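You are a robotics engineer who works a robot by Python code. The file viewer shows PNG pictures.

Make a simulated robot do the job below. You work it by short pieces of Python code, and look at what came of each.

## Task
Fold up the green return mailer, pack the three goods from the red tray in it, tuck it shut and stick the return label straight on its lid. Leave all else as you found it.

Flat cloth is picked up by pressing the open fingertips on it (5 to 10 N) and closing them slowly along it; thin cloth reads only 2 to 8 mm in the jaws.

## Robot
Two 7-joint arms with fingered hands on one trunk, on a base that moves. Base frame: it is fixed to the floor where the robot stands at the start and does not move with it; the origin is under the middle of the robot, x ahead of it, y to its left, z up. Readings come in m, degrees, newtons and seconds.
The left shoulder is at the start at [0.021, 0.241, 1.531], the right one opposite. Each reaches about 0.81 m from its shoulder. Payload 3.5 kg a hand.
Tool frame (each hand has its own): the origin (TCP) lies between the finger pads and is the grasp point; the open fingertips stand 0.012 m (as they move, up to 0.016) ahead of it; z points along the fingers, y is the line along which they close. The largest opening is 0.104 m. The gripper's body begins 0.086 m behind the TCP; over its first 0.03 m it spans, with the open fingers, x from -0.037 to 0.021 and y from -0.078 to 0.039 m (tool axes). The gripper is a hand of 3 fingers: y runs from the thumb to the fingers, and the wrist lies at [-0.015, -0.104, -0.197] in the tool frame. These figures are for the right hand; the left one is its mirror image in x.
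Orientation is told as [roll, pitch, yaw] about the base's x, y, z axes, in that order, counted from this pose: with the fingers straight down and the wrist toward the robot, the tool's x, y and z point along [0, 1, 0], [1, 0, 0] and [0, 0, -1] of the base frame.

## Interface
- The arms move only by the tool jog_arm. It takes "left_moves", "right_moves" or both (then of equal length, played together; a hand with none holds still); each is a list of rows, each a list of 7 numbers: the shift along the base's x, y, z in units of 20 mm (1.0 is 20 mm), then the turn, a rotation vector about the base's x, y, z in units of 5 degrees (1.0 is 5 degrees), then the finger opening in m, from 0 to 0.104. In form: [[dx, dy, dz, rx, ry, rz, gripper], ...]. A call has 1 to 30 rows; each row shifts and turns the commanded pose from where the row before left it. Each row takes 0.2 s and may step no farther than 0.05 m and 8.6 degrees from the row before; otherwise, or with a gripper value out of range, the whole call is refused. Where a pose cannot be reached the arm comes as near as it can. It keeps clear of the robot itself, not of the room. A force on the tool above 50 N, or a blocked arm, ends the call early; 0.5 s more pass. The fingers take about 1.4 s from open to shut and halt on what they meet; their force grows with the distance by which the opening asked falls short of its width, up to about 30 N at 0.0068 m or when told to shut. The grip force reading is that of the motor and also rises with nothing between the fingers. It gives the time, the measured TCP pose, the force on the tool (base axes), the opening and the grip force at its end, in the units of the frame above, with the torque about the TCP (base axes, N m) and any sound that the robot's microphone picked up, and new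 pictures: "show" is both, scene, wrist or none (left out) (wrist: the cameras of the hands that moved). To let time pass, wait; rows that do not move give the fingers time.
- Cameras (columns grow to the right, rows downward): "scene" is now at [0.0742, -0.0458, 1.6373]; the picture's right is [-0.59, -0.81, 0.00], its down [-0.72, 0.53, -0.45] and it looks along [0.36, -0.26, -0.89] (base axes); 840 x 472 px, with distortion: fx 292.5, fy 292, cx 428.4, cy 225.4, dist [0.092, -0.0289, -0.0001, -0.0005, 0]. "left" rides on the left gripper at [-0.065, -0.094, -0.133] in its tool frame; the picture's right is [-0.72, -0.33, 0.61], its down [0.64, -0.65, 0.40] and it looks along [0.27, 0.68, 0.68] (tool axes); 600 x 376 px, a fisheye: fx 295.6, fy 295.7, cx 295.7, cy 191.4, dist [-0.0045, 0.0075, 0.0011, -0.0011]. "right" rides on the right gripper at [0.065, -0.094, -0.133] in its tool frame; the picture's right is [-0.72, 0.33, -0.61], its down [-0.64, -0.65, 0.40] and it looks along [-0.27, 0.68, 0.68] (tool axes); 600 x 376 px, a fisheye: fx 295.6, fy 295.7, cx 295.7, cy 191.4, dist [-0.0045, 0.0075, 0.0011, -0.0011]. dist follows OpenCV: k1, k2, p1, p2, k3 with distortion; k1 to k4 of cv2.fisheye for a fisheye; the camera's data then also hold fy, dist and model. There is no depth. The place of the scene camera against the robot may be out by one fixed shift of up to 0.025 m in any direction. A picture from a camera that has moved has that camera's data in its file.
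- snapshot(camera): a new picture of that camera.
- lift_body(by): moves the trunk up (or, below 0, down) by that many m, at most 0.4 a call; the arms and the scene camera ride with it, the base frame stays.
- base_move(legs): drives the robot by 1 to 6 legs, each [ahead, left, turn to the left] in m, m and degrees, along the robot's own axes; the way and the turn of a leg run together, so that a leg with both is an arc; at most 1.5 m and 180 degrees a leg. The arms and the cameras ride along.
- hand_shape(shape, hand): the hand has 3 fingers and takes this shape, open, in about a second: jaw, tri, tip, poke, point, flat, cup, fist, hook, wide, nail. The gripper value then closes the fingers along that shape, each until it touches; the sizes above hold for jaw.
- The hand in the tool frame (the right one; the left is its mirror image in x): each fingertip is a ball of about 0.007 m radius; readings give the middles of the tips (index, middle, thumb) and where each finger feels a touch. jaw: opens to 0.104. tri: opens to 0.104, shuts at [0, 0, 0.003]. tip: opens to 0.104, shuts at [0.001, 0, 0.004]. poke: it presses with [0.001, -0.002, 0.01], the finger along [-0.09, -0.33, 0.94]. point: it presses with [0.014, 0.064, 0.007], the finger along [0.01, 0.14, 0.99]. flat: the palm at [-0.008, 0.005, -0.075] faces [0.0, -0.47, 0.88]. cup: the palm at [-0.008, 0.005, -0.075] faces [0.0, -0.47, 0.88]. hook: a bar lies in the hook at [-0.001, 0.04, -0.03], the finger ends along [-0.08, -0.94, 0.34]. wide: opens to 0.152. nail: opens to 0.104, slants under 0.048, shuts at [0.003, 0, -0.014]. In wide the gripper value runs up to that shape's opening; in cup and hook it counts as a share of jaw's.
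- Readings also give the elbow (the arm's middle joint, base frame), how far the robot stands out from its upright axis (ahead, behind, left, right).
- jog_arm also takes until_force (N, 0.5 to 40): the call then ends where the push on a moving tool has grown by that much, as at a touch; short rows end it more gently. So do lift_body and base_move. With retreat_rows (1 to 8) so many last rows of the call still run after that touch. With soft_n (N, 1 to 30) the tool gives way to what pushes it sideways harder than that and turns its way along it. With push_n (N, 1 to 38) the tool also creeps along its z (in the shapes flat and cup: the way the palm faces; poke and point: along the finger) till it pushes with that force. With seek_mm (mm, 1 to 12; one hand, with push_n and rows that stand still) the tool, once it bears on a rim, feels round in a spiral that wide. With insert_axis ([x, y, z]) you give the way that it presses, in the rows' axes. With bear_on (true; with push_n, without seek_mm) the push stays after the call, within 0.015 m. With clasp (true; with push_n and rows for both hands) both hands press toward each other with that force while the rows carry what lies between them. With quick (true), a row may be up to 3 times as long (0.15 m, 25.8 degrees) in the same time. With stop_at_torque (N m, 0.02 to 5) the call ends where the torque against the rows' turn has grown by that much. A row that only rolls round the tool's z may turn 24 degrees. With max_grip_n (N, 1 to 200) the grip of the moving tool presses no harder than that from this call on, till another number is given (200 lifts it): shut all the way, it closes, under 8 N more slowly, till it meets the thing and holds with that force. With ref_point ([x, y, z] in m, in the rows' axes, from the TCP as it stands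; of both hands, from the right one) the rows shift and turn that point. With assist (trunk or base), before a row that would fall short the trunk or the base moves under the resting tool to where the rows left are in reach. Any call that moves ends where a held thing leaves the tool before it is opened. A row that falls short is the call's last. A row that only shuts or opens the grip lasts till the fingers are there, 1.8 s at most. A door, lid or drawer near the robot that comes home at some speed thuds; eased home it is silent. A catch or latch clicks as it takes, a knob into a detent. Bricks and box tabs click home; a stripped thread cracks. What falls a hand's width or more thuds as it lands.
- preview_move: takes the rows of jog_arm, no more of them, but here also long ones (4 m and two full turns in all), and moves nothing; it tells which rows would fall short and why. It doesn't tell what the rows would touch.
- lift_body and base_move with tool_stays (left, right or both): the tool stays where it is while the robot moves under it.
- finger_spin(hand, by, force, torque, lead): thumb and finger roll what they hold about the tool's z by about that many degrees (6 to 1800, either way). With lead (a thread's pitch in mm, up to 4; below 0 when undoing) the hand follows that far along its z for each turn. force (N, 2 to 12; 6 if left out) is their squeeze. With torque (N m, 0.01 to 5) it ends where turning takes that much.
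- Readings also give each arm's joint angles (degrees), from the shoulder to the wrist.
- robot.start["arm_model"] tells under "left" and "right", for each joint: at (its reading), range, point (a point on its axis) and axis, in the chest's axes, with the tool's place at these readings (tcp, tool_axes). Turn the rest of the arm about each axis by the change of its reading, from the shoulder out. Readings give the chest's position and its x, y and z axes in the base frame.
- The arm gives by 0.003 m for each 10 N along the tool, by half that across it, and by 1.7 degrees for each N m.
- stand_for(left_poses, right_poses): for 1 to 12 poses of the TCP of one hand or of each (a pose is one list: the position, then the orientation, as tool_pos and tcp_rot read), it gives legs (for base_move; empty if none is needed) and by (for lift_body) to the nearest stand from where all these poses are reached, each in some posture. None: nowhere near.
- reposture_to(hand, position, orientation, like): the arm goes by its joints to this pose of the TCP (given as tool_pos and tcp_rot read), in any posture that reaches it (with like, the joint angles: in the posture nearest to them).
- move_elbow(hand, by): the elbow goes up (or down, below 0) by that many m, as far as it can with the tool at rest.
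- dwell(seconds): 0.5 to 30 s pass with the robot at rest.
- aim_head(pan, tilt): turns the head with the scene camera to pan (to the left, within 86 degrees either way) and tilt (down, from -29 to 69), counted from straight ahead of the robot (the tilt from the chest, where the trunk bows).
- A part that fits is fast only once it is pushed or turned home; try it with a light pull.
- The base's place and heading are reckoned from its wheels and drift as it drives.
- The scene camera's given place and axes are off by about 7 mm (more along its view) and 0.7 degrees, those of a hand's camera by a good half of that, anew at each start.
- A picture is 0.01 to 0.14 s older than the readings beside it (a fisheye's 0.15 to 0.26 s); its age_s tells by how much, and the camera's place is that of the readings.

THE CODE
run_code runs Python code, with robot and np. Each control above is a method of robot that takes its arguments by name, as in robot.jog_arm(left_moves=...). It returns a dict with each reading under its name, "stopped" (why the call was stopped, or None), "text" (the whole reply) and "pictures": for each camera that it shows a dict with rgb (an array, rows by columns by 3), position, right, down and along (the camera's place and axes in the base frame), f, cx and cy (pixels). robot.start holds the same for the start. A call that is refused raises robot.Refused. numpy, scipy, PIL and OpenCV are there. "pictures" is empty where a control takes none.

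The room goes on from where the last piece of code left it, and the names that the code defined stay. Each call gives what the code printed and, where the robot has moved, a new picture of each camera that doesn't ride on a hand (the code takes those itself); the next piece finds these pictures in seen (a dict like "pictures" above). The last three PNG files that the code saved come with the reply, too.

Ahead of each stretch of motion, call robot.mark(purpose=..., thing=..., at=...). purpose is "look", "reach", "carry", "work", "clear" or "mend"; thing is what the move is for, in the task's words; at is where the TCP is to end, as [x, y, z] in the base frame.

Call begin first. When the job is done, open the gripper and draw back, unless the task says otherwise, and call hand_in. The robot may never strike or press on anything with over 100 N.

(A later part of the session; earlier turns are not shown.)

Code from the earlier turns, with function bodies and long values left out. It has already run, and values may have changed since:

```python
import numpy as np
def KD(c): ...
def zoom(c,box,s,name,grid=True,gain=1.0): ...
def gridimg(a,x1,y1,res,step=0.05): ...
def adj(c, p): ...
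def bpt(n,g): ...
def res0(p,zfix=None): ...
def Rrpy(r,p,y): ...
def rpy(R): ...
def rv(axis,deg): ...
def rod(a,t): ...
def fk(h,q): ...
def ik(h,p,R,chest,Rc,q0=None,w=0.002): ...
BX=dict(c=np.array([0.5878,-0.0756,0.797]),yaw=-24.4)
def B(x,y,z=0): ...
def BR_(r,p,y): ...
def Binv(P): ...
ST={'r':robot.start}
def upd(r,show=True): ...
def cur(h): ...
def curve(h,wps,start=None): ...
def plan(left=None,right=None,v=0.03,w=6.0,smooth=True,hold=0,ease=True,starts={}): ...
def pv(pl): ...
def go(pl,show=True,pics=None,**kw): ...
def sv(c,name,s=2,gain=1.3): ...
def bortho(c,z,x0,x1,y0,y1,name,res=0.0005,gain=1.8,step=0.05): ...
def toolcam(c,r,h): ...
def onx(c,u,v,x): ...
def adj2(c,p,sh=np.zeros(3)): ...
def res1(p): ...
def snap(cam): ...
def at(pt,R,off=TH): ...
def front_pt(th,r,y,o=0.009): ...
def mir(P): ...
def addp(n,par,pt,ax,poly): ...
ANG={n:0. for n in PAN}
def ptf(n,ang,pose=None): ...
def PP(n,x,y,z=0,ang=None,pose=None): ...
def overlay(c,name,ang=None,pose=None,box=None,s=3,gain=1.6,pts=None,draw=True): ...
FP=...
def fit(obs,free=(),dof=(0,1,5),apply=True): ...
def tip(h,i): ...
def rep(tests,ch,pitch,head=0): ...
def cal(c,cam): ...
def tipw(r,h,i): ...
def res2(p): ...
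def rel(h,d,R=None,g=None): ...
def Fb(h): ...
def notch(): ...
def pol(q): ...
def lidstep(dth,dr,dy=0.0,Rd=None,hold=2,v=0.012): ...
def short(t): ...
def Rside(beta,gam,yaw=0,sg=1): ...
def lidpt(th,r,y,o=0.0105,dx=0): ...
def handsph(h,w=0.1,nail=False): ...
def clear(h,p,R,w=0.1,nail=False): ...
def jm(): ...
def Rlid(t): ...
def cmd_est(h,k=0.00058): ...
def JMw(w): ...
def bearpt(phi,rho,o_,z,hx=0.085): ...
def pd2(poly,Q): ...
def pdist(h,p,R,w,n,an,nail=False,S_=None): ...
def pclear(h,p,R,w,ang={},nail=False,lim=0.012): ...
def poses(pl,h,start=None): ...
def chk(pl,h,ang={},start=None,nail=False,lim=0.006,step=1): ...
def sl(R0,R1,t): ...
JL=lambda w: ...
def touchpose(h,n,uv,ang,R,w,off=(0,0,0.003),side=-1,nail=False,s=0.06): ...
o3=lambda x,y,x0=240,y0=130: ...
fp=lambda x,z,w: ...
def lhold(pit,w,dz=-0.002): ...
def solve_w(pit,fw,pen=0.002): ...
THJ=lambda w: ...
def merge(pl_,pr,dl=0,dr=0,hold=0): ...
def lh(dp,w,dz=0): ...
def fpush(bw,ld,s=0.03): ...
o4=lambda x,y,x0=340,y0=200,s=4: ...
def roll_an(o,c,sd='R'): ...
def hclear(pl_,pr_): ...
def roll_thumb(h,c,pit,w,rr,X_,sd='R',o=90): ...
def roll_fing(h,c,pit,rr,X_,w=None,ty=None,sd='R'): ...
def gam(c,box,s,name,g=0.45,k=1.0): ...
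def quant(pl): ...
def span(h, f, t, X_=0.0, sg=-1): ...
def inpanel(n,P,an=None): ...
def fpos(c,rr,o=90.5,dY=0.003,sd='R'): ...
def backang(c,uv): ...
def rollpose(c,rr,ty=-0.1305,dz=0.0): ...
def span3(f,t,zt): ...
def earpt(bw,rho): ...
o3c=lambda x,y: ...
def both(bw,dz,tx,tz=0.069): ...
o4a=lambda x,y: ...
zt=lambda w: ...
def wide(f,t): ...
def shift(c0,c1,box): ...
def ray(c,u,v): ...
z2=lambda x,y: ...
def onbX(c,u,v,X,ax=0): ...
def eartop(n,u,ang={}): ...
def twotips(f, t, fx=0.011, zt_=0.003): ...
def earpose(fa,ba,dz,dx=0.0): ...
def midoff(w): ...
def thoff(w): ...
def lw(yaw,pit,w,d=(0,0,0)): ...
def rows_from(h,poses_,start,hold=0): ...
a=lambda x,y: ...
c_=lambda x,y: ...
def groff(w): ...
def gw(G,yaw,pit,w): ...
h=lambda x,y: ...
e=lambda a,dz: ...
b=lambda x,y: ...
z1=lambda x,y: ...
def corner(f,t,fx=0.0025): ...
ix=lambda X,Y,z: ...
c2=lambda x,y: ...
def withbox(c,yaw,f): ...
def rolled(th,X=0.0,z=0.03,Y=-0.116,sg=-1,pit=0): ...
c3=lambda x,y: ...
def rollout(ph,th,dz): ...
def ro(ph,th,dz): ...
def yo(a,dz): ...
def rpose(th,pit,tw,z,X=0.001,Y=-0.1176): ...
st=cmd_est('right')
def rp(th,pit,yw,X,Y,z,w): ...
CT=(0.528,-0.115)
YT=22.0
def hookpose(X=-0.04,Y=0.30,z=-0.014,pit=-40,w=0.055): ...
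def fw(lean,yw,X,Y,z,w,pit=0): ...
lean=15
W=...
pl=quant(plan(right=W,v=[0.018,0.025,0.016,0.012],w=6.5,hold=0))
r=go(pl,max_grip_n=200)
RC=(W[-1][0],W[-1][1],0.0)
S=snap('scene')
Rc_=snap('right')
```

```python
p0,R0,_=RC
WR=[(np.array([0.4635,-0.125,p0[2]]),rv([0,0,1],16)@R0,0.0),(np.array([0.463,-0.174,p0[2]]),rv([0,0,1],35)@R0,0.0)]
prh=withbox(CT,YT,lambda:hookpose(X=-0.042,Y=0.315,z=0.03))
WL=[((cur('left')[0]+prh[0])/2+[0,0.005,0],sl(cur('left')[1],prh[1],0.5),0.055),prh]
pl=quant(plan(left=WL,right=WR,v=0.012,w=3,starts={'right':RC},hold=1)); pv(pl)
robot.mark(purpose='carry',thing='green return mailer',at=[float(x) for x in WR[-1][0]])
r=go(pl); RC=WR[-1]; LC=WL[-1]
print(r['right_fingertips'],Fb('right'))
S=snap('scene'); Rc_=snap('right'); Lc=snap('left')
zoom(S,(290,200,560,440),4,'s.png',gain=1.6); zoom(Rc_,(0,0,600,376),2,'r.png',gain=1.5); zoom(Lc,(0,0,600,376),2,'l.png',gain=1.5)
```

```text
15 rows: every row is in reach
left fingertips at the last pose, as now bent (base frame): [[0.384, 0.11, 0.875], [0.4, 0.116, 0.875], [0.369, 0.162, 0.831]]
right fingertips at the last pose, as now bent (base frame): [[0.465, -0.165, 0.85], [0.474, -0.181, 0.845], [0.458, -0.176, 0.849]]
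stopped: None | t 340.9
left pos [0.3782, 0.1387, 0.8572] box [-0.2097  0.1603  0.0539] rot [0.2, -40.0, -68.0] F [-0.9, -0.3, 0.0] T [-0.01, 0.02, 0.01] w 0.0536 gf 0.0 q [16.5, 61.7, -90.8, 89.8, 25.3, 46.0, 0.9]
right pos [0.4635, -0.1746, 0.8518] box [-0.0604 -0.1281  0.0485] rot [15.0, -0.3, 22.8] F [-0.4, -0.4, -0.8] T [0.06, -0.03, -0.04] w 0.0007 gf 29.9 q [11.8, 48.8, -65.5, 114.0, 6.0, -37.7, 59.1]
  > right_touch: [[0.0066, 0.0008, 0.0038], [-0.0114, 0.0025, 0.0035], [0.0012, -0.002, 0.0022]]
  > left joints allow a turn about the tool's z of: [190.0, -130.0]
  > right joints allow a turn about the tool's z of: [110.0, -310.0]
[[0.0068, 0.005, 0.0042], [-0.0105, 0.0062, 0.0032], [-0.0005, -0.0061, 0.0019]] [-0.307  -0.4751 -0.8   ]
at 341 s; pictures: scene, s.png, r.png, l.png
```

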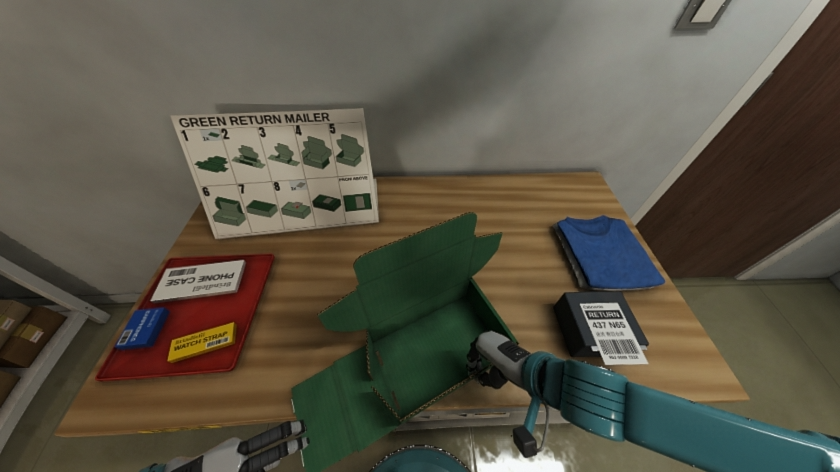

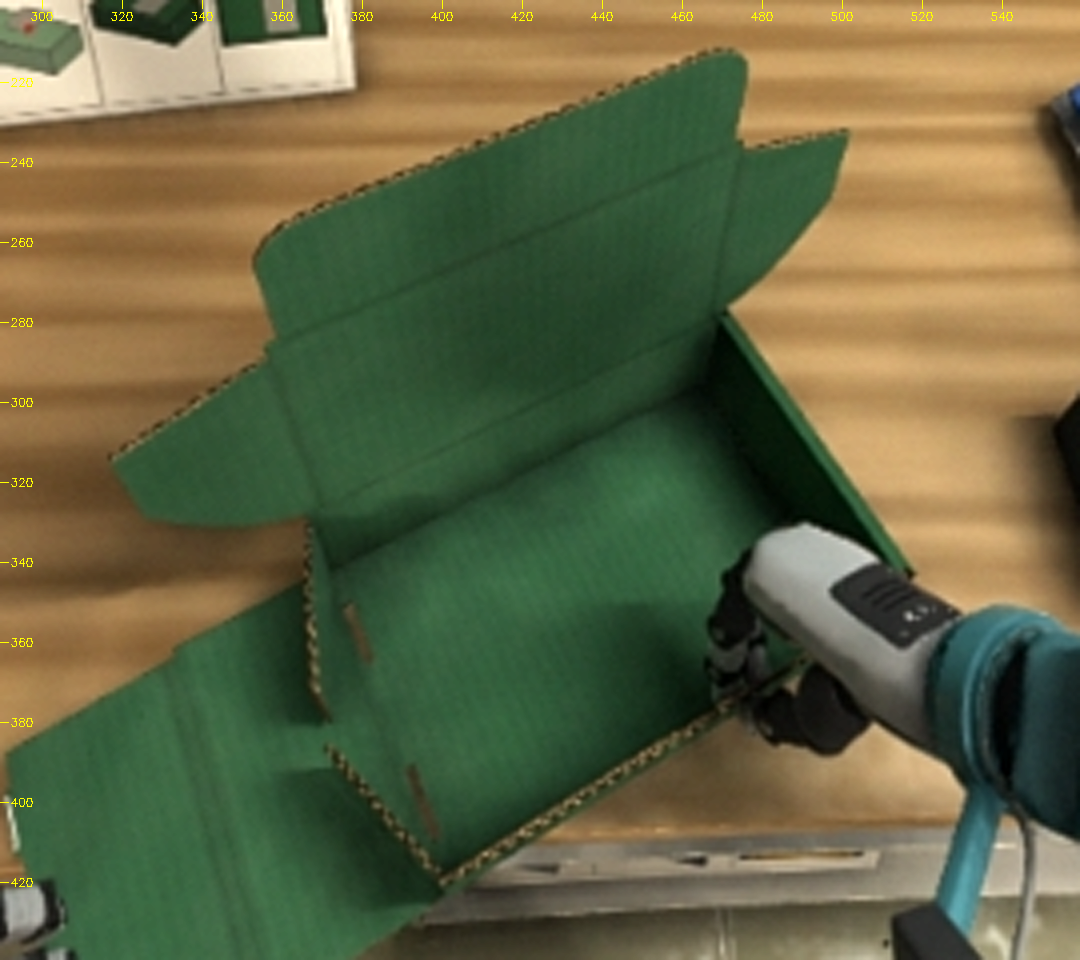

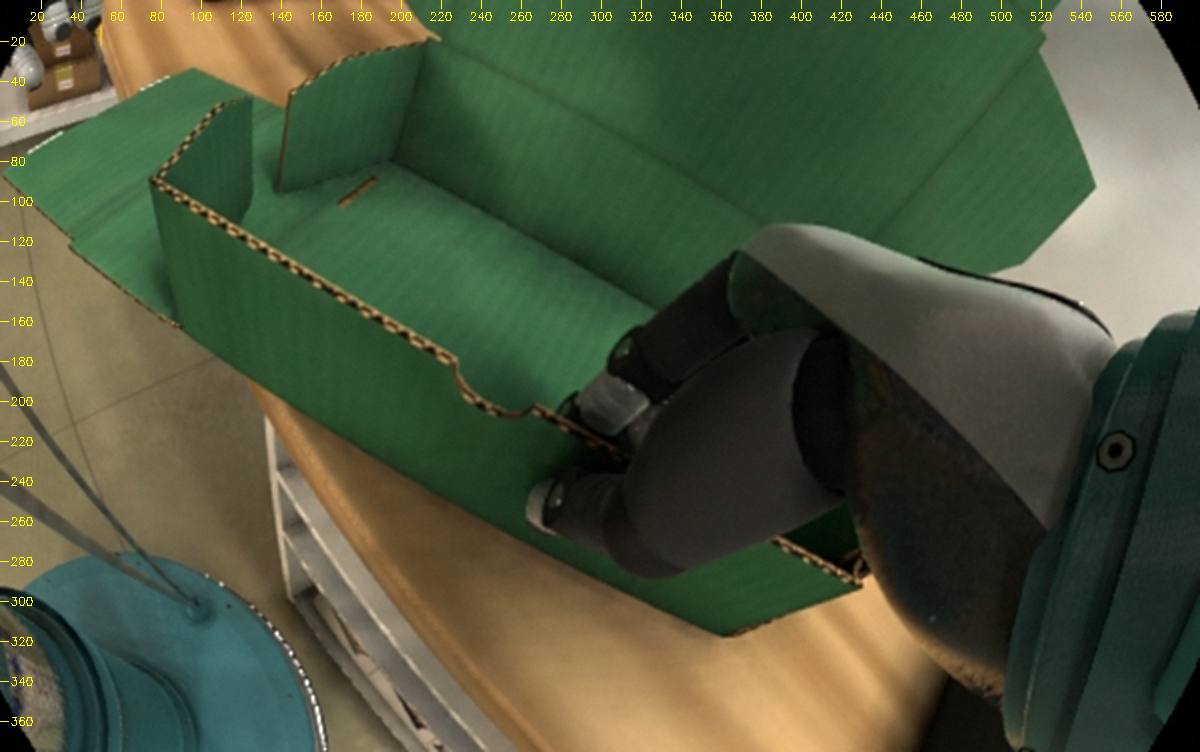

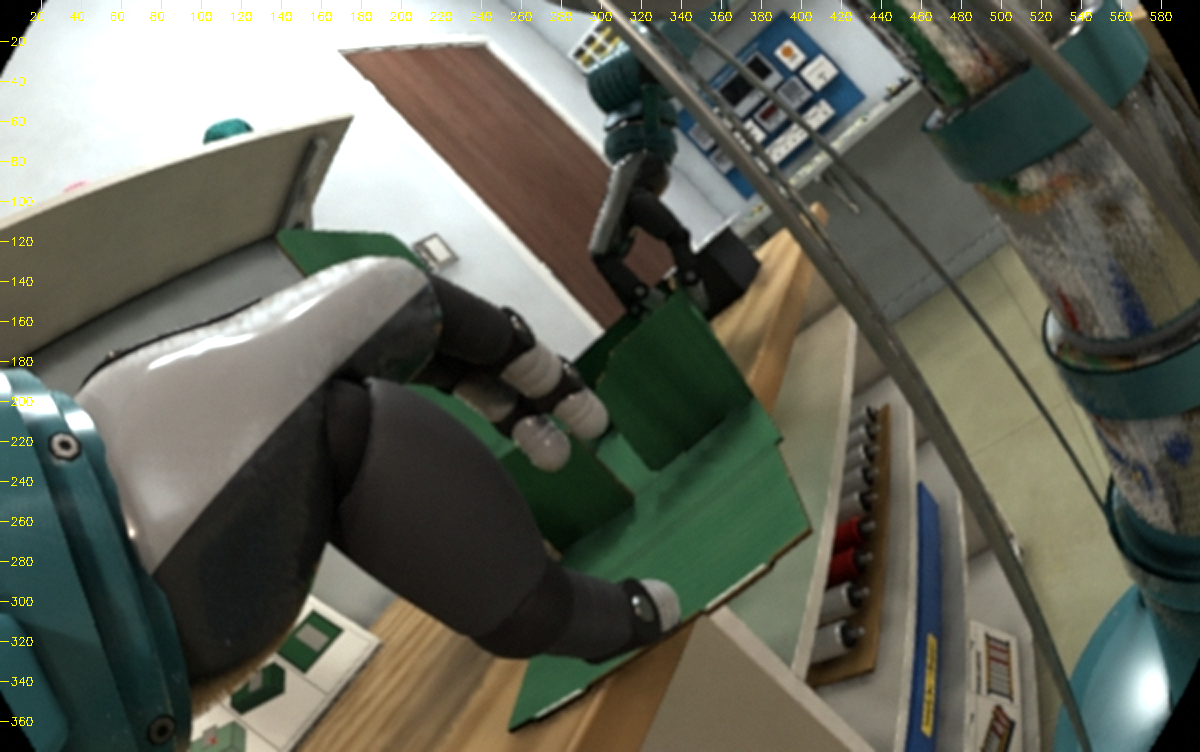

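```python
BX['yaw']=24.0; BX['c']=np.array([0.527,-0.113,0.8033])
obs=[(S,'ibL',291,388),(S,'fwL',400,420),(S,'sbL',379,357.5),(S,'sfL',395.3,400),(S,'ftL',316.5,314),(S,'ftR',501.5,232),(S,'lfR',474.5,234),(S,'lfL',356,285.5),(S,'obL',333,362),(S,'bwL',366.5,328.5),(S,'ofR',518,343),(S,'efL',371.5,386),(S,'eb0L',371.5,380),
(Rc_,'FR',363,317),(Rc_,'fwR',430,292),(Rc_,'fwL',77,90),(Rc_,'FL',89,163),(Rc_,'ifL',1.5,86),(Rc_,'ibL',96,34),(Rc_,'ofL',34,123),(Rc_,'sbL',179,96),(Rc_,'bwL',216,20),(Lc,'ifL',405,266),(Lc,'ibL',255,365),(Lc,'ofL',390,221)]
pose,an=fit(obs,free=['front','back','lid','flL','flR','feL','beL','outL'],dof=(0,1,2,3,4,5),apply=False)
pose,an=fit(obs,free=['front','back','lid','flL','flR','feL','beL','outL'],dof=(0,1,5),apply=True)
upd(ST['r']); print([np.round(Binv(tip('right',i)),4).tolist() for i in range(3)],[np.round(Binv(tip('left',i)),4).tolist() for i in range(3)])
print([np.round(B(x,y),3).tolist() for x,y in [(-0.0785,0.1215),(-0.04,0.262),(-0.02,0.262),(0,0.262)]])
overlay(Lc,'l.png',s=2,gain=1.5)
```

```text
pose [-0.0019  0.0014 -0.0004  0.1834  0.6636  0.1658] {'front': np.float64(85.1), 'back': np.float64(89.5), 'lid': np.float64(-1.2), 'flL': np.float64(-0.2), 'flR': np.float64(0.8), 'feL': np.float64(69.6), 'beL': np.float64(70.1), 'outL': np.float64(0.0)}
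res [[0.4, 0.5], [1.5, 0.1], [0.7, 0.8], [0.5, 0.1], [1.2, -0.2], [-0.3, 0.3], [-0.6, 0.4], [0.2, -0.0], [0.5, 0.0], [-0.3, -0.6], [-0.5, 0.1], [0.5, 0.4], [0.1, 0.3], [-1.0, 0.5], [0.5, -0.5], [-0.6, -0.4], [1.4, 1.6], [-1.0, 0.8], [-0.0, -0.2], [0.3, 0.3], [0.2, -0.0], [-1.2, -1.8], [-1.8, 0.5], [-0.9, 2.5], [-0.4, -0.4]]
pose [-0.002   0.0013  0.      0.      0.      0.1584] {'front': np.float64(86.1), 'back': np.float64(89.1), 'lid': np.float64(-1.4), 'flL': np.float64(-0.6), 'flR': np.float64(0.9), 'feL': np.float64(69.7), 'beL': np.float64(70.1), 'outL': np.float64(0.4)}
res [[0.3, 0.4], [1.4, 0.0], [0.7, 0.7], [0.6, 0.2], [0.8, -0.2], [-0.1, 0.1], [-0.5, 0.2], [-0.1, 0.2], [0.5, -0.2], [-0.3, -0.6], [-0.2, 0.6], [0.5, 0.4], [0.0, 0.3], [-1.0, 0.7], [0.3, -1.0], [-0.3, 0.4], [1.6, 2.5], [-0.9, 1.1], [0.0, -1.1], [0.4, 0.9], [0.3, -0.3], [-1.3, -2.6], [-1.5, 0.6], [-2.0, 1.4], [0.1, 0.0]]
{'c': array([ 0.5246, -0.1127,  0.8033]), 'yaw': np.float64(24.1584222987484)}
stopped: None | t 340.9
left pos [0.3782, 0.1387, 0.8572] box [-0.0307  0.2893  0.0539] rot [0.2, -40.0, -68.0] F [-0.9, -0.3, 0.0] T [-0.01, 0.02, 0.01] w 0.0536 gf 0.0 q [16.5, 61.7, -90.8, 89.8, 25.3, 46.0, 0.9]
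right pos [0.4635, -0.1746, 0.8518] box [-0.0811 -0.0315  0.0485] rot [15.0, -0.3, 22.8] F [-0.4, -0.4, -0.8] T [0.06, -0.03, -0.04] w 0.0007 gf 29.9 q [11.8, 48.8, -65.5, 114.0, 6.0, -37.7, 59.1]
  > right_touch: [[0.0066, 0.0008, 0.0038], [-0.0114, 0.0025, 0.0035], [0.0012, -0.002, 0.0022]]
  > left joints allow a turn about the tool's z of: [190.0, -130.0]
  > right joints allow a turn about the tool's z of: [110.0, -310.0]
[[-0.0759, -0.0239, 0.0462], [-0.0751, -0.0409, 0.0427], [-0.0872, -0.0313, 0.0465]] [[-0.0378, 0.2608, 0.0727], [-0.0212, 0.261, 0.0724], [-0.0297, 0.3141, 0.0289]]
[[0.403, -0.034, 0.803], [0.381, 0.11, 0.803], [0.399, 0.118, 0.803], [0.417, 0.126, 0.803]]
at 341 s; pictures: l.png
```

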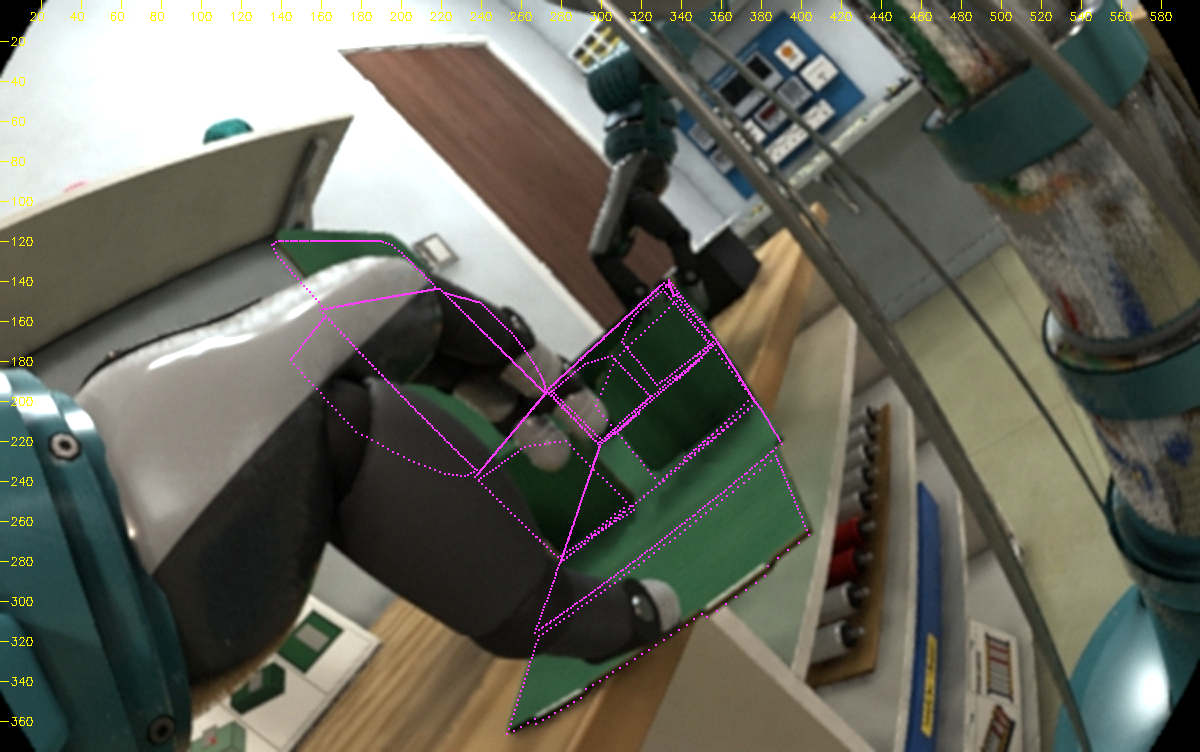

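```python
ANG.update(outL=0.0,topL=0.0,inL=0.0)
Xb=B(1,0,0)-B(0,0,0); Yb=B(0,1,0)-B(0,0,0)
WA=[]
for th,X_,pit,ry in [(0,-0.036,-40,0.262),(15,-0.035,-40,0.261),(32,-0.03,-40,0.259),(50,-0.02,-38,0.257),(72,-0.008,-32,0.254)]:
    R=BR_(0,pit,-90); an={'outL':th}
    p=touchpose('left','inL',(X_,ry),an,R,0.055,off=THJ(0.055),s=0.025); WA.append((p,R,0.055))
    print(th,np.round(Binv(p),3),np.round(Binv(p+R@THJ(0.055)),3),pclear('left',p,R,0.055,an))
WB=[]
for o,c,pit,w,rr,X_ in [(78,18,-30,0.055,0.048,-0.004),(88,28,-28,0.055,0.047,-0.001),(90,50,-27,0.052,0.046,0.0),(90,70,-25,0.046,0.045,0.0)]:
    WB.append(roll_thumb('left',c,pit,w,rr,X_,'L',o)); p,R,w=WB[-1]
    print(o,c,np.round(Binv(p),3),np.round(Binv(p+R@THJ(w)),3),pclear('left',p,R,w,roll_an(o,c,'L')),hclear(WB[-1],(*cur('right'),0.0)))
pre=[(WA[0][0]+0.04*Yb+[0,0,0.004],WA[0][1],0.055),(WA[0][0]+0.012*Yb+[0,0,-0.005],WA[0][1],0.055),(WA[0][0]+[0,0,-0.002],WA[0][1],0.055)]
plL=plan(left=pre,v=[0.014,0.012,0.008],starts={'left':LC}); chk(plL,'left',lim=0.006)
RC2=(RC[0]+[0,0,-0.0125]+0.005*Xb,rv(Yb,3.0)@RC[1],0.0)
plR=plan(right=[(RC[0]+[0,0,-0.008]+0.001*Xb,rv(Yb,0.5)@RC[1],0.0),RC2],v=0.002,starts={'right':RC})
pl=quant(merge(plL,plR,hold=1)); pv(pl)
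pv(plan(left=pre+WA[1:]+WB,v=0.02))
```

```text
0 [-0.036  0.237 -0.003] [-0.036  0.262 -0.026] {'topL': (0.0105, 50), 'inL': (-0.0044, 34), 'table': 0.013}
15 [-0.035  0.237  0.038] [-0.035  0.262  0.014] {'inL': (0.0, 35)}
32 [-0.03   0.221  0.084] [-0.03   0.246  0.061] {'inL': (0.0, 35)}
50 [-0.02   0.191  0.12 ] [-0.02   0.217  0.097] {'inL': (0.0, 40)}
72 [-0.008  0.144  0.143] [-0.008  0.172  0.123] {'inL': (-0.0, 40)}
78 18 [-0.004  0.115  0.151] [-0.004  0.143  0.132] {'inL': (0.0, 40)} 0.122
88 28 [-0.001  0.082  0.15 ] [-0.001  0.111  0.132] {'inL': (0.0, 40)} 0.093
90 50 [-0.     0.061  0.139] [-0.     0.09   0.122] {'inL': (-0.0, 40)} 0.074
90 70 [-0.     0.052  0.123] [-0.     0.079  0.109] {'inL': (0.0, 40)} 0.066
   5 [-0.038  0.261 -0.006] 0.055 {'table': 0.011}
   6 [-0.038  0.25  -0.007] 0.055 {'inL': (0.0055, 50), 'table': 0.008}
   7 [-0.038  0.242 -0.006] 0.055 {'inL': (0.0012, 34), 'table': 0.009}
   8 [-0.038  0.238 -0.004] 0.055 {'inL': (-0.0025, 34), 'table': 0.011}
10 rows: every row is in reach
left fingertips at the last pose, as now bent (base frame): [[0.399, 0.061, 0.817], [0.415, 0.068, 0.817], [0.383, 0.112, 0.773]]
right fingertips at the last pose, as now bent (base frame): [[0.469, -0.163, 0.836], [0.477, -0.178, 0.833], [0.462, -0.174, 0.837]]
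21 rows: every row is in reach
left fingertips at the last pose, as now bent (base frame): [[0.512, -0.097, 0.936], [0.527, -0.091, 0.936], [0.492, -0.037, 0.908]]
at 341 s; pictures: scene
```

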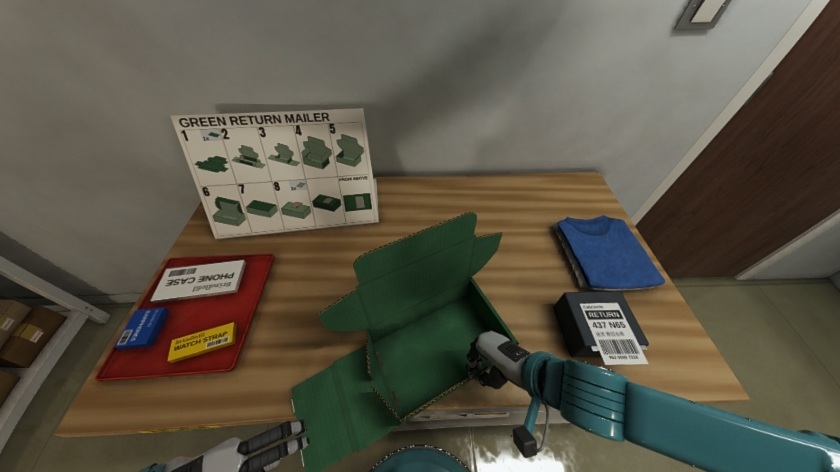

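```python
WA=[]
for th,X_,pit,ry in [(0,-0.024,-40,0.265),(15,-0.023,-40,0.262),(32,-0.02,-40,0.259),(50,-0.013,-38,0.257),(72,-0.006,-32,0.254)]:
    R=BR_(0,pit,-90); an={'outL':th}
    p=touchpose('left','inL',(X_,ry),an,R,0.055,off=THJ(0.055),s=0.025); WA.append((p,R,0.055))
    print(th,np.round(Binv(p),3),np.round(Binv(p+R@THJ(0.055)),3),pclear('left',p,R,0.055,an))
pre=[(WA[0][0]+0.04*Yb+[0,0,0.006],WA[0][1],0.055),(WA[0][0]+0.014*Yb+[0,0,-0.003],WA[0][1],0.055),(WA[0][0]+[0,0,-0.001],WA[0][1],0.055)]
plL=plan(left=pre,v=[0.014,0.012,0.008],starts={'left':LC}); chk(plL,'left',lim=0.006)
pl=quant(merge(plL,plR,hold=1)); pv(pl)
robot.mark(purpose='reach',thing='left side wall of the green return mailer',at=[float(x) for x in pre[-1][0]])
r=go(pl); RC=RC2; LC=pre[-1]
print(Fb('left'),Fb('right'),[np.round(Binv(tip('right',i)),4).tolist() for i in range(3)],[np.round(Binv(tip('left',i)),4).tolist() for i in range(3)])
S=snap('scene'); Rc_=snap('right'); Lc=snap('left'); ANG.update(front=90)
overlay(S,'s.png',box=(280,200,560,472),s=4,gain=1.6); overlay(Rc_,'r.png',s=2,gain=1.5); overlay(Lc,'l.png',s=2,gain=1.5)
```

```text
0 [-0.024  0.24  -0.003] [-0.024  0.265 -0.026] {'topL': (0.011, 50), 'inL': (-0.0007, 35), 'table': 0.01}
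15 [-0.023  0.237  0.041] [-0.023  0.262  0.017] {'inL': (0.0001, 35), 'table': 0.017}
32 [-0.02   0.22   0.086] [-0.02   0.245  0.062] {'inL': (0.0, 37)}
50 [-0.013  0.191  0.12 ] [-0.013  0.217  0.097] {'inL': (0.0, 40)}
72 [-0.006  0.144  0.143] [-0.006  0.172  0.123] {'inL': (0.0, 40)}
   4 [-0.025  0.276 -0.   ] 0.055 {'table': 0.015}
   5 [-0.026  0.263 -0.004] 0.055 {'table': 0.011}
   6 [-0.026  0.253 -0.005] 0.055 {'table': 0.01}
   7 [-0.026  0.245 -0.005] 0.055 {'inL': (0.0026, 35), 'table': 0.011}
   8 [-0.026  0.241 -0.003] 0.055 {'inL': (-0.0002, 35), 'table': 0.012}
10 rows: every row is in reach
left fingertips at the last pose, as now bent (base frame): [[0.409, 0.068, 0.818], [0.425, 0.075, 0.818], [0.393, 0.12, 0.774]]
right fingertips at the last pose, as now bent (base frame): [[0.469, -0.163, 0.836], [0.477, -0.178, 0.833], [0.462, -0.174, 0.837]]
stopped: None | t 343.7
left pos [0.4047, 0.0977, 0.7987] box [-0.0233  0.241  -0.0046] rot [0.2, -40.2, -66.1] F [0.2, -0.7, 0.5] T [-0.01, 0.01, 0.0] w 0.0536 gf 0.0 q [17.3, 47.4, -91.1, 74.1, 27.6, 47.2, 0.9]
right pos [0.4685, -0.1699, 0.8491] box [-0.0746 -0.0292  0.0458] rot [15.5, 2.1, 23.0] F [-2.4, -5.5, 23.2] T [0.01, 0.06, 0.04] w 0.0003 gf 29.9 q [15.5, 47.6, -67.2, 112.4, 11.6, -39.2, 56.8]
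  > right_touch: [[0.0056, 0.0007, 0.003], [-0.0109, 0.0007, 0.0013], [0.0006, -0.0018, 0.0021]]
  > left joints allow a turn about the tool's z of: [130.0, -140.0]
  > right joints allow a turn about the tool's z of: [110.0, -310.0]
[-0.104  -0.7205  0.5   ] [-4.4407 -4.0361 23.2   ] [[-0.0701, -0.0225, 0.0444], [-0.0703, -0.0397, 0.041], [-0.0807, -0.0293, 0.0443]] [[-0.0295, 0.2124, 0.0143], [-0.0129, 0.2131, 0.014], [-0.0231, 0.2658, -0.0297]]
at 344 s; pictures: scene, s.png, r.png, l.png
```

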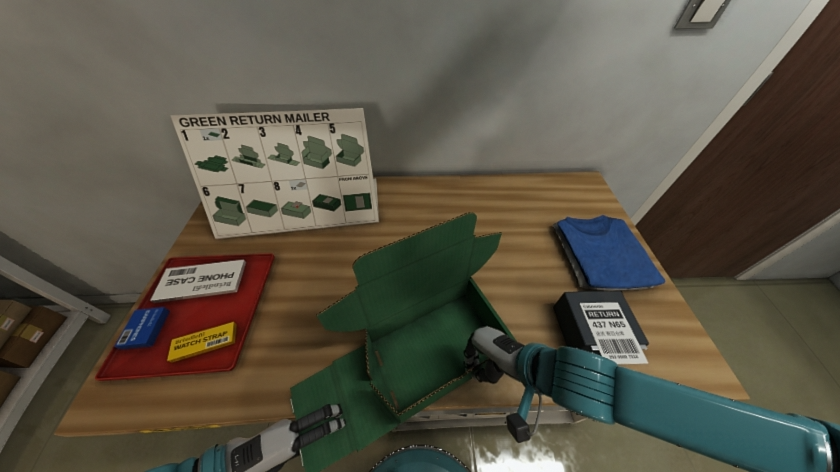

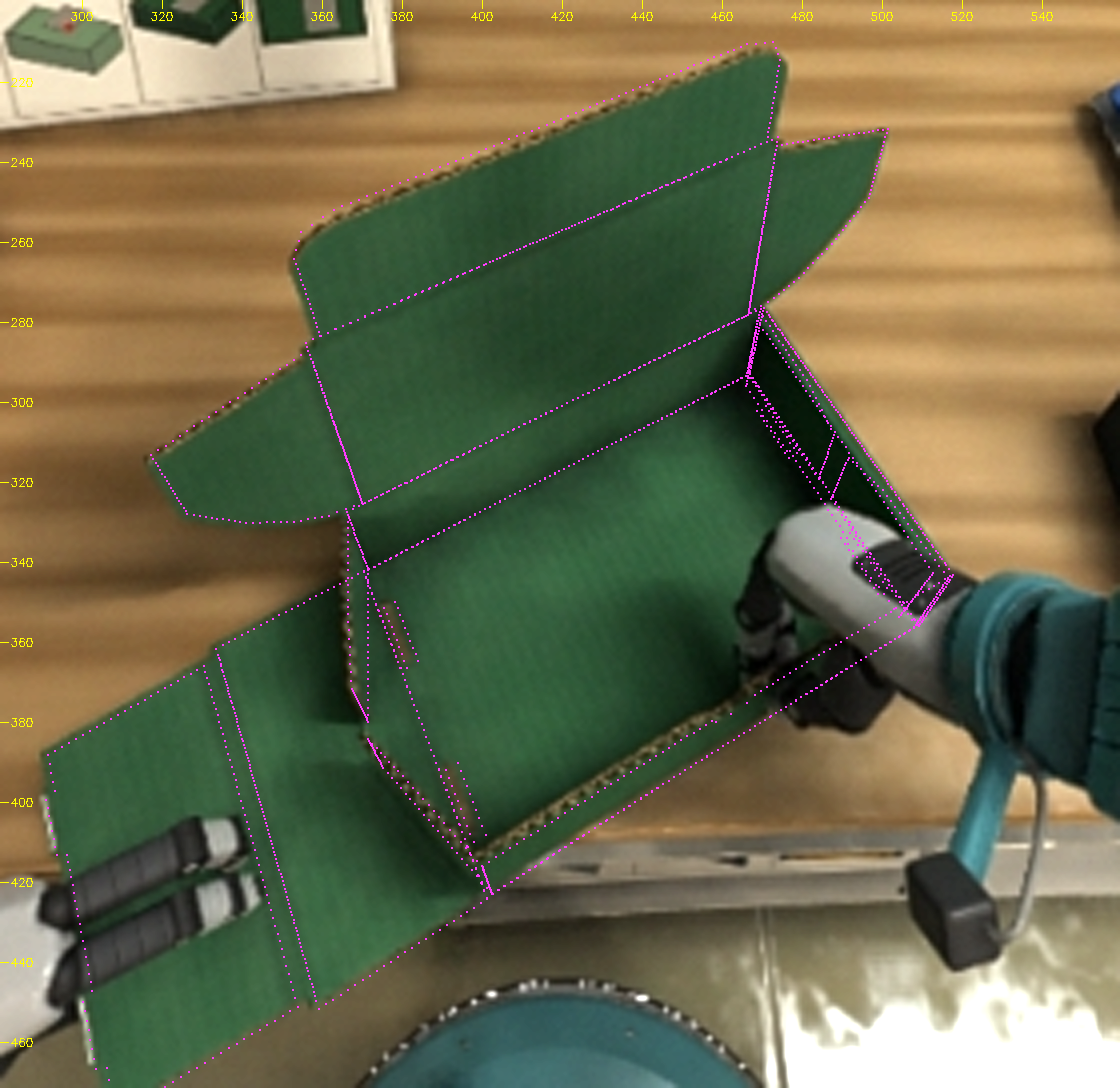

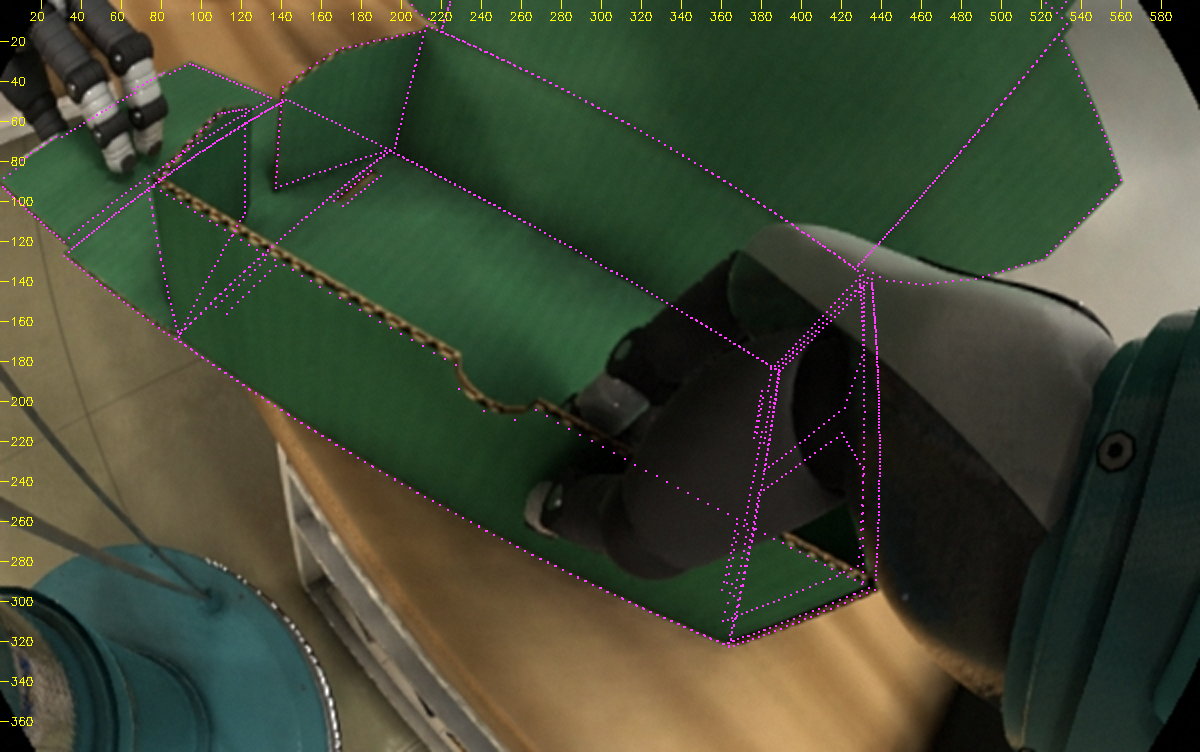

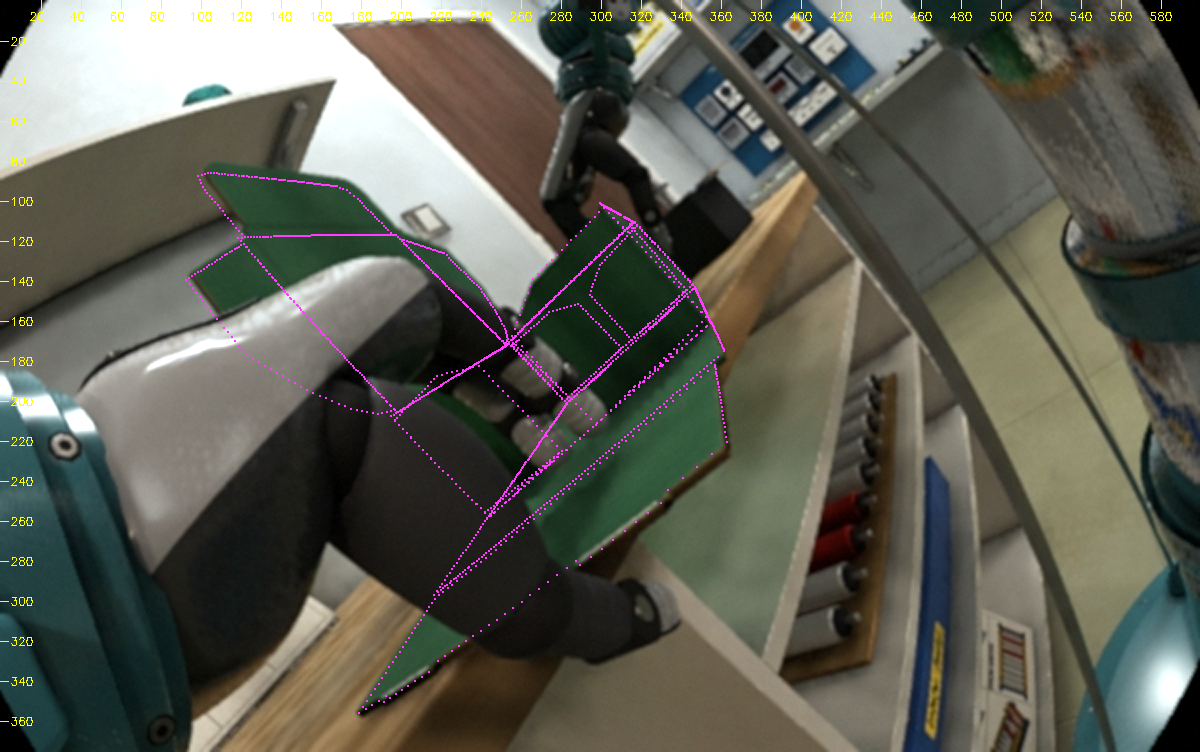

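```python
pl=quant(plan(left=WA[1:3],v=[0.012,0.012],starts={'left':LC},hold=1))
robot.mark(purpose='work',thing='left side wall of the green return mailer',at=[float(x) for x in WB[-1][0]])
r=go(pl); LC=WA[2]
def stt():
    print('FL',np.round(Fb('left'),1),'FR',np.round(Fb('right'),1),'L',[np.round(Binv(tip('left',i)),4).tolist() for i in range(3)],'R',[np.round(Binv(tip('right',i)),4).tolist() for i in range(3)])
stt()
S=snap('scene'); Rc_=snap('right'); Lc=snap('left'); ANG.update(outL=28,topL=4,inL=4,feL=88,beL=88)
overlay(S,'s.png',box=(280,200,560,472),s=4,gain=1.6); overlay(Rc_,'r.png',box=(0,0,300,200),s=4,gain=1.5); overlay(Lc,'l.png',s=2,gain=1.5)
```

```text
stopped: None | t 346.1
left pos [0.4139, 0.0809, 0.8868] box [-0.0218  0.2219  0.0835] rot [0.3, -40.2, -66.1] F [-0.1, 1.4, -1.1] T [-0.02, -0.05, -0.01] w 0.0556 gf 0.1 q [18.4, 59.8, -86.4, 100.6, 30.6, 32.2, -2.1]
right pos [0.4673, -0.1713, 0.8482] box [-0.0763 -0.03    0.0449] rot [15.4, 2.2, 23.0] F [-6.5, -5.9, 23.6] T [0.04, 0.03, 0.0] w 0.0004 gf 30.5 q [15.3, 47.7, -67.2, 112.5, 11.5, -39.2, 56.9]
  > left_touch: [-, -, [0.0001, -0.0304, 0.0012]]
  > right_touch: [[0.0065, 0.0003, 0.0037], [-0.0111, 0.0003, 0.0016], [-0.0006, -0.0027, 0.0021]]
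  > left joints allow a turn about the tool's z of: [120.0, -150.0]
FL [ 0.5  1.3 -1.1] FR [-8.3 -2.7 23.6] L [[-0.0279, 0.1933, 0.1024], [-0.0113, 0.194, 0.1021], [-0.021, 0.2482, 0.0575]] R [[-0.0744, -0.0232, 0.0434], [-0.072, -0.0405, 0.0401], [-0.0841, -0.0295, 0.0428]]
at 346 s; pictures: scene, s.png, r.png, l.png
```

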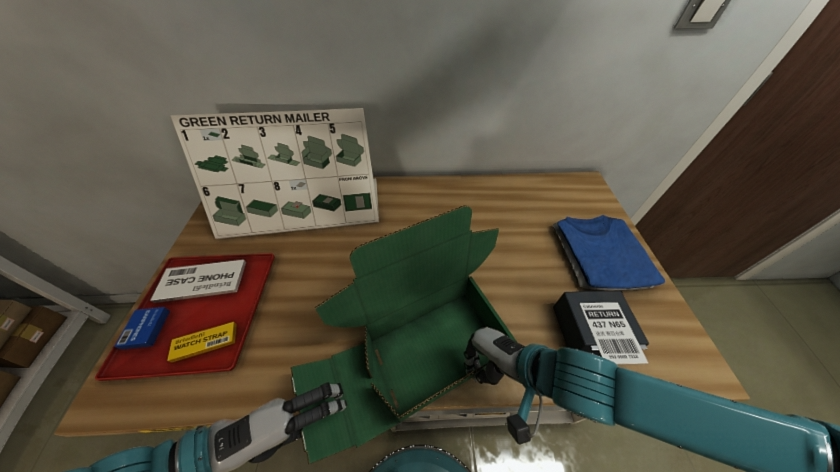

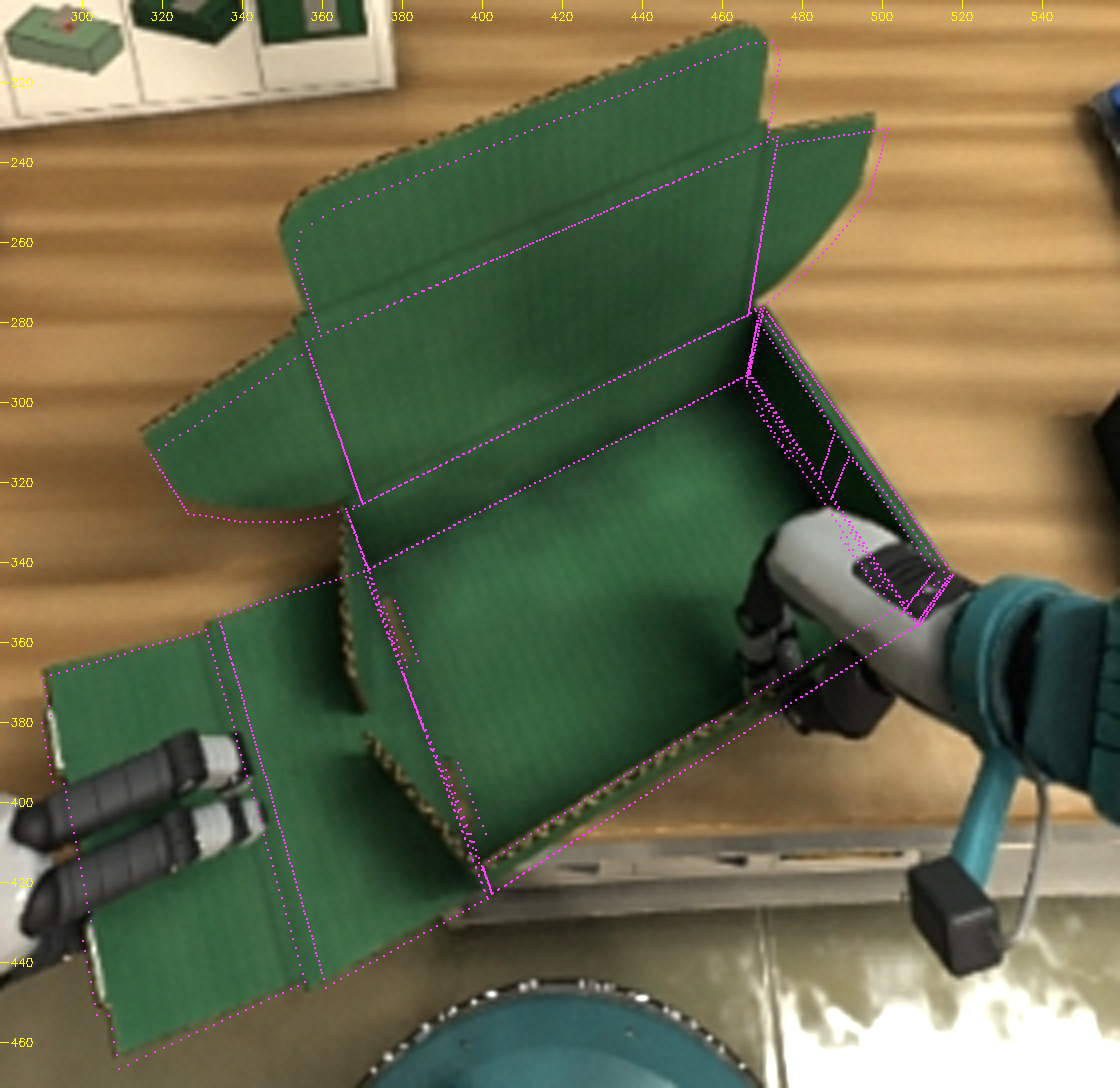

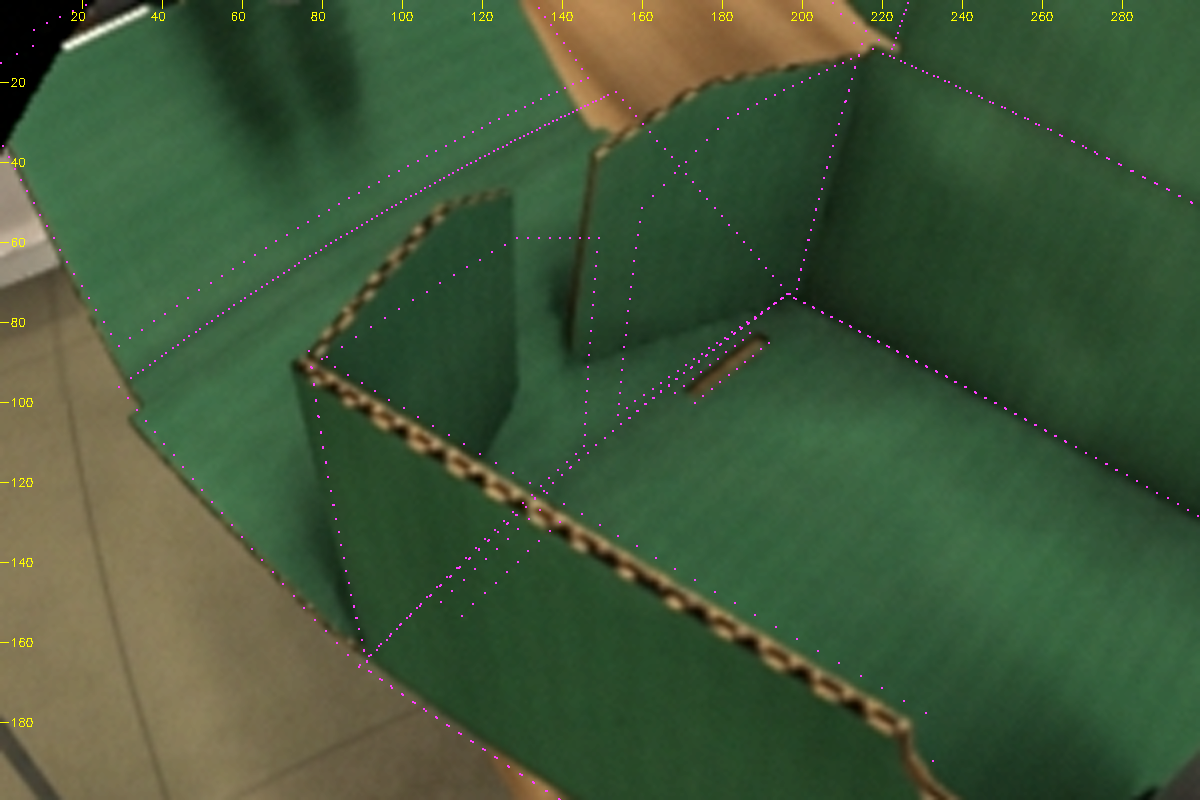

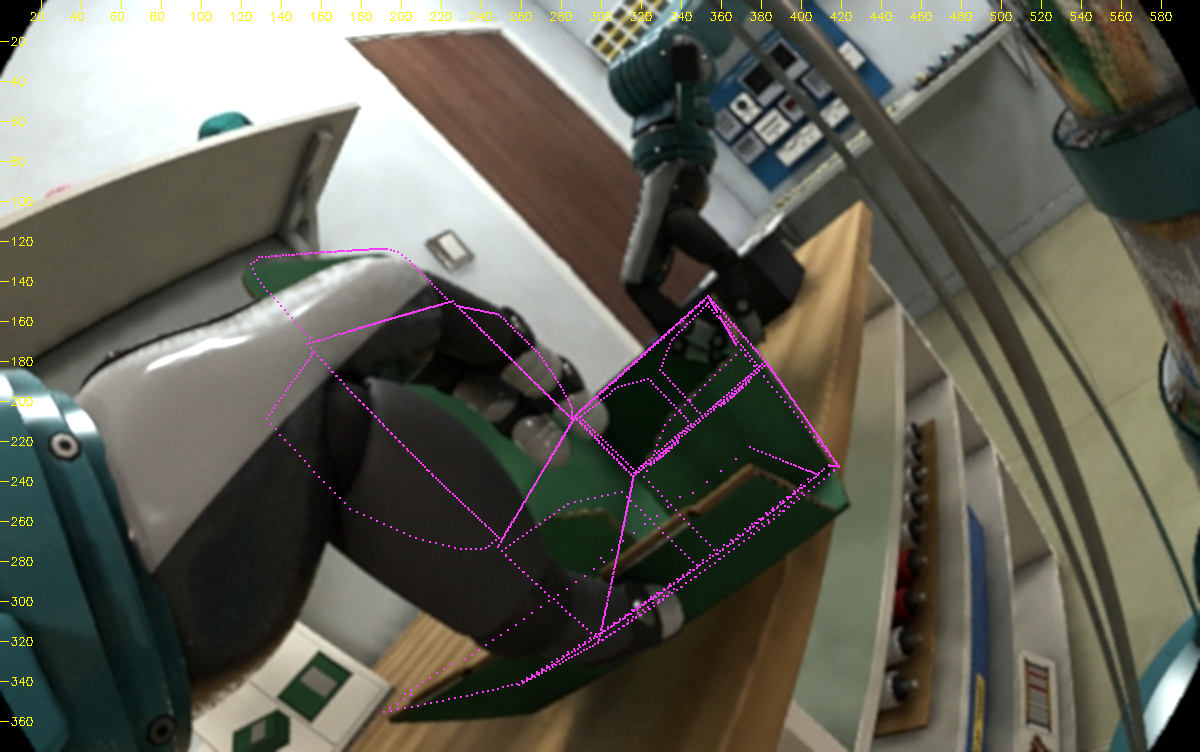

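```python
ANG.update(feL=71,beL=71,outL=20,topL=10,inL=10,back=86,front=88)
f4=lambda x,y:(x/4+280-0.5,y/4+200-0.5); r4=lambda x,y:(x/4-0.5,y/4-0.5)
obs=[(S,'ibL',*f4(44,672)),(S,'ifL',*f4(116,1054)),(S,'obL',*f4(219,620)),(S,'ofL',*f4(305,990)),(S,'ftL',*f4(140,431)),(S,'ftR',*f4(874,114)),(S,'efL',*f4(366,735)),(S,'eb0L',*f4(366,712)),
(Rc_,'ofL',*r4(130,422)),(Rc_,'obL',*r4(597,128)),(Rc_,'fwL',*r4(305,362)),(Rc_,'efL',*r4(512,191)),(Rc_,'ef0L',*r4(517,402)),(Rc_,'ebL',*r4(597,155)),(Rc_,'eb0L',*r4(570,362)),(Rc_,'bwL',*r4(868,48)),(Rc_,'sbL',*r4(724,364)),(Lc,'ifL',376,233),(Lc,'ofL',424,253),(Lc,'ibL',195,359)]
pose,an=fit(obs,free=['front','back','feL','beL','outL','inL'],dof=(0,1,5),apply=True)
for n in ('feL','beL'): print(n,np.round(Binv(PP(*FP['e'+n[0]+'0L'])),4))
overlay(Rc_,'r.png',box=(0,0,300,200),s=4,gain=1.5)
```

```text
pose [0.0031 0.0007 0.     0.     0.     0.0565] {'front': np.float64(87.1), 'back': np.float64(87.3), 'feL': np.float64(71.8), 'beL': np.float64(72.6), 'outL': np.float64(16.5), 'inL': np.float64(20.1)}
res [[1.5, -0.1], [2.6, 0.5], [-2.5, 1.6], [2.1, 0.5], [0.8, 1.3], [0.0, 0.5], [1.0, -0.7], [1.1, 0.3], [-0.3, -0.2], [0.5, -0.7], [-0.7, -2.4], [-0.1, 0.8], [-0.6, -1.0], [0.0, -0.8], [0.6, -0.8], [0.7, -2.5], [0.9, -1.1], [-0.4, 0.1], [0.4, -0.5], [0.4, 0.5]]
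{'c': array([ 0.5272, -0.1107,  0.8033]), 'yaw': np.float64(24.214920821352294)}
feL [-0.0099  0.1416  0.0065]
beL [0.0095 0.1407 0.0062]
at 346 s; pictures: r.png
```

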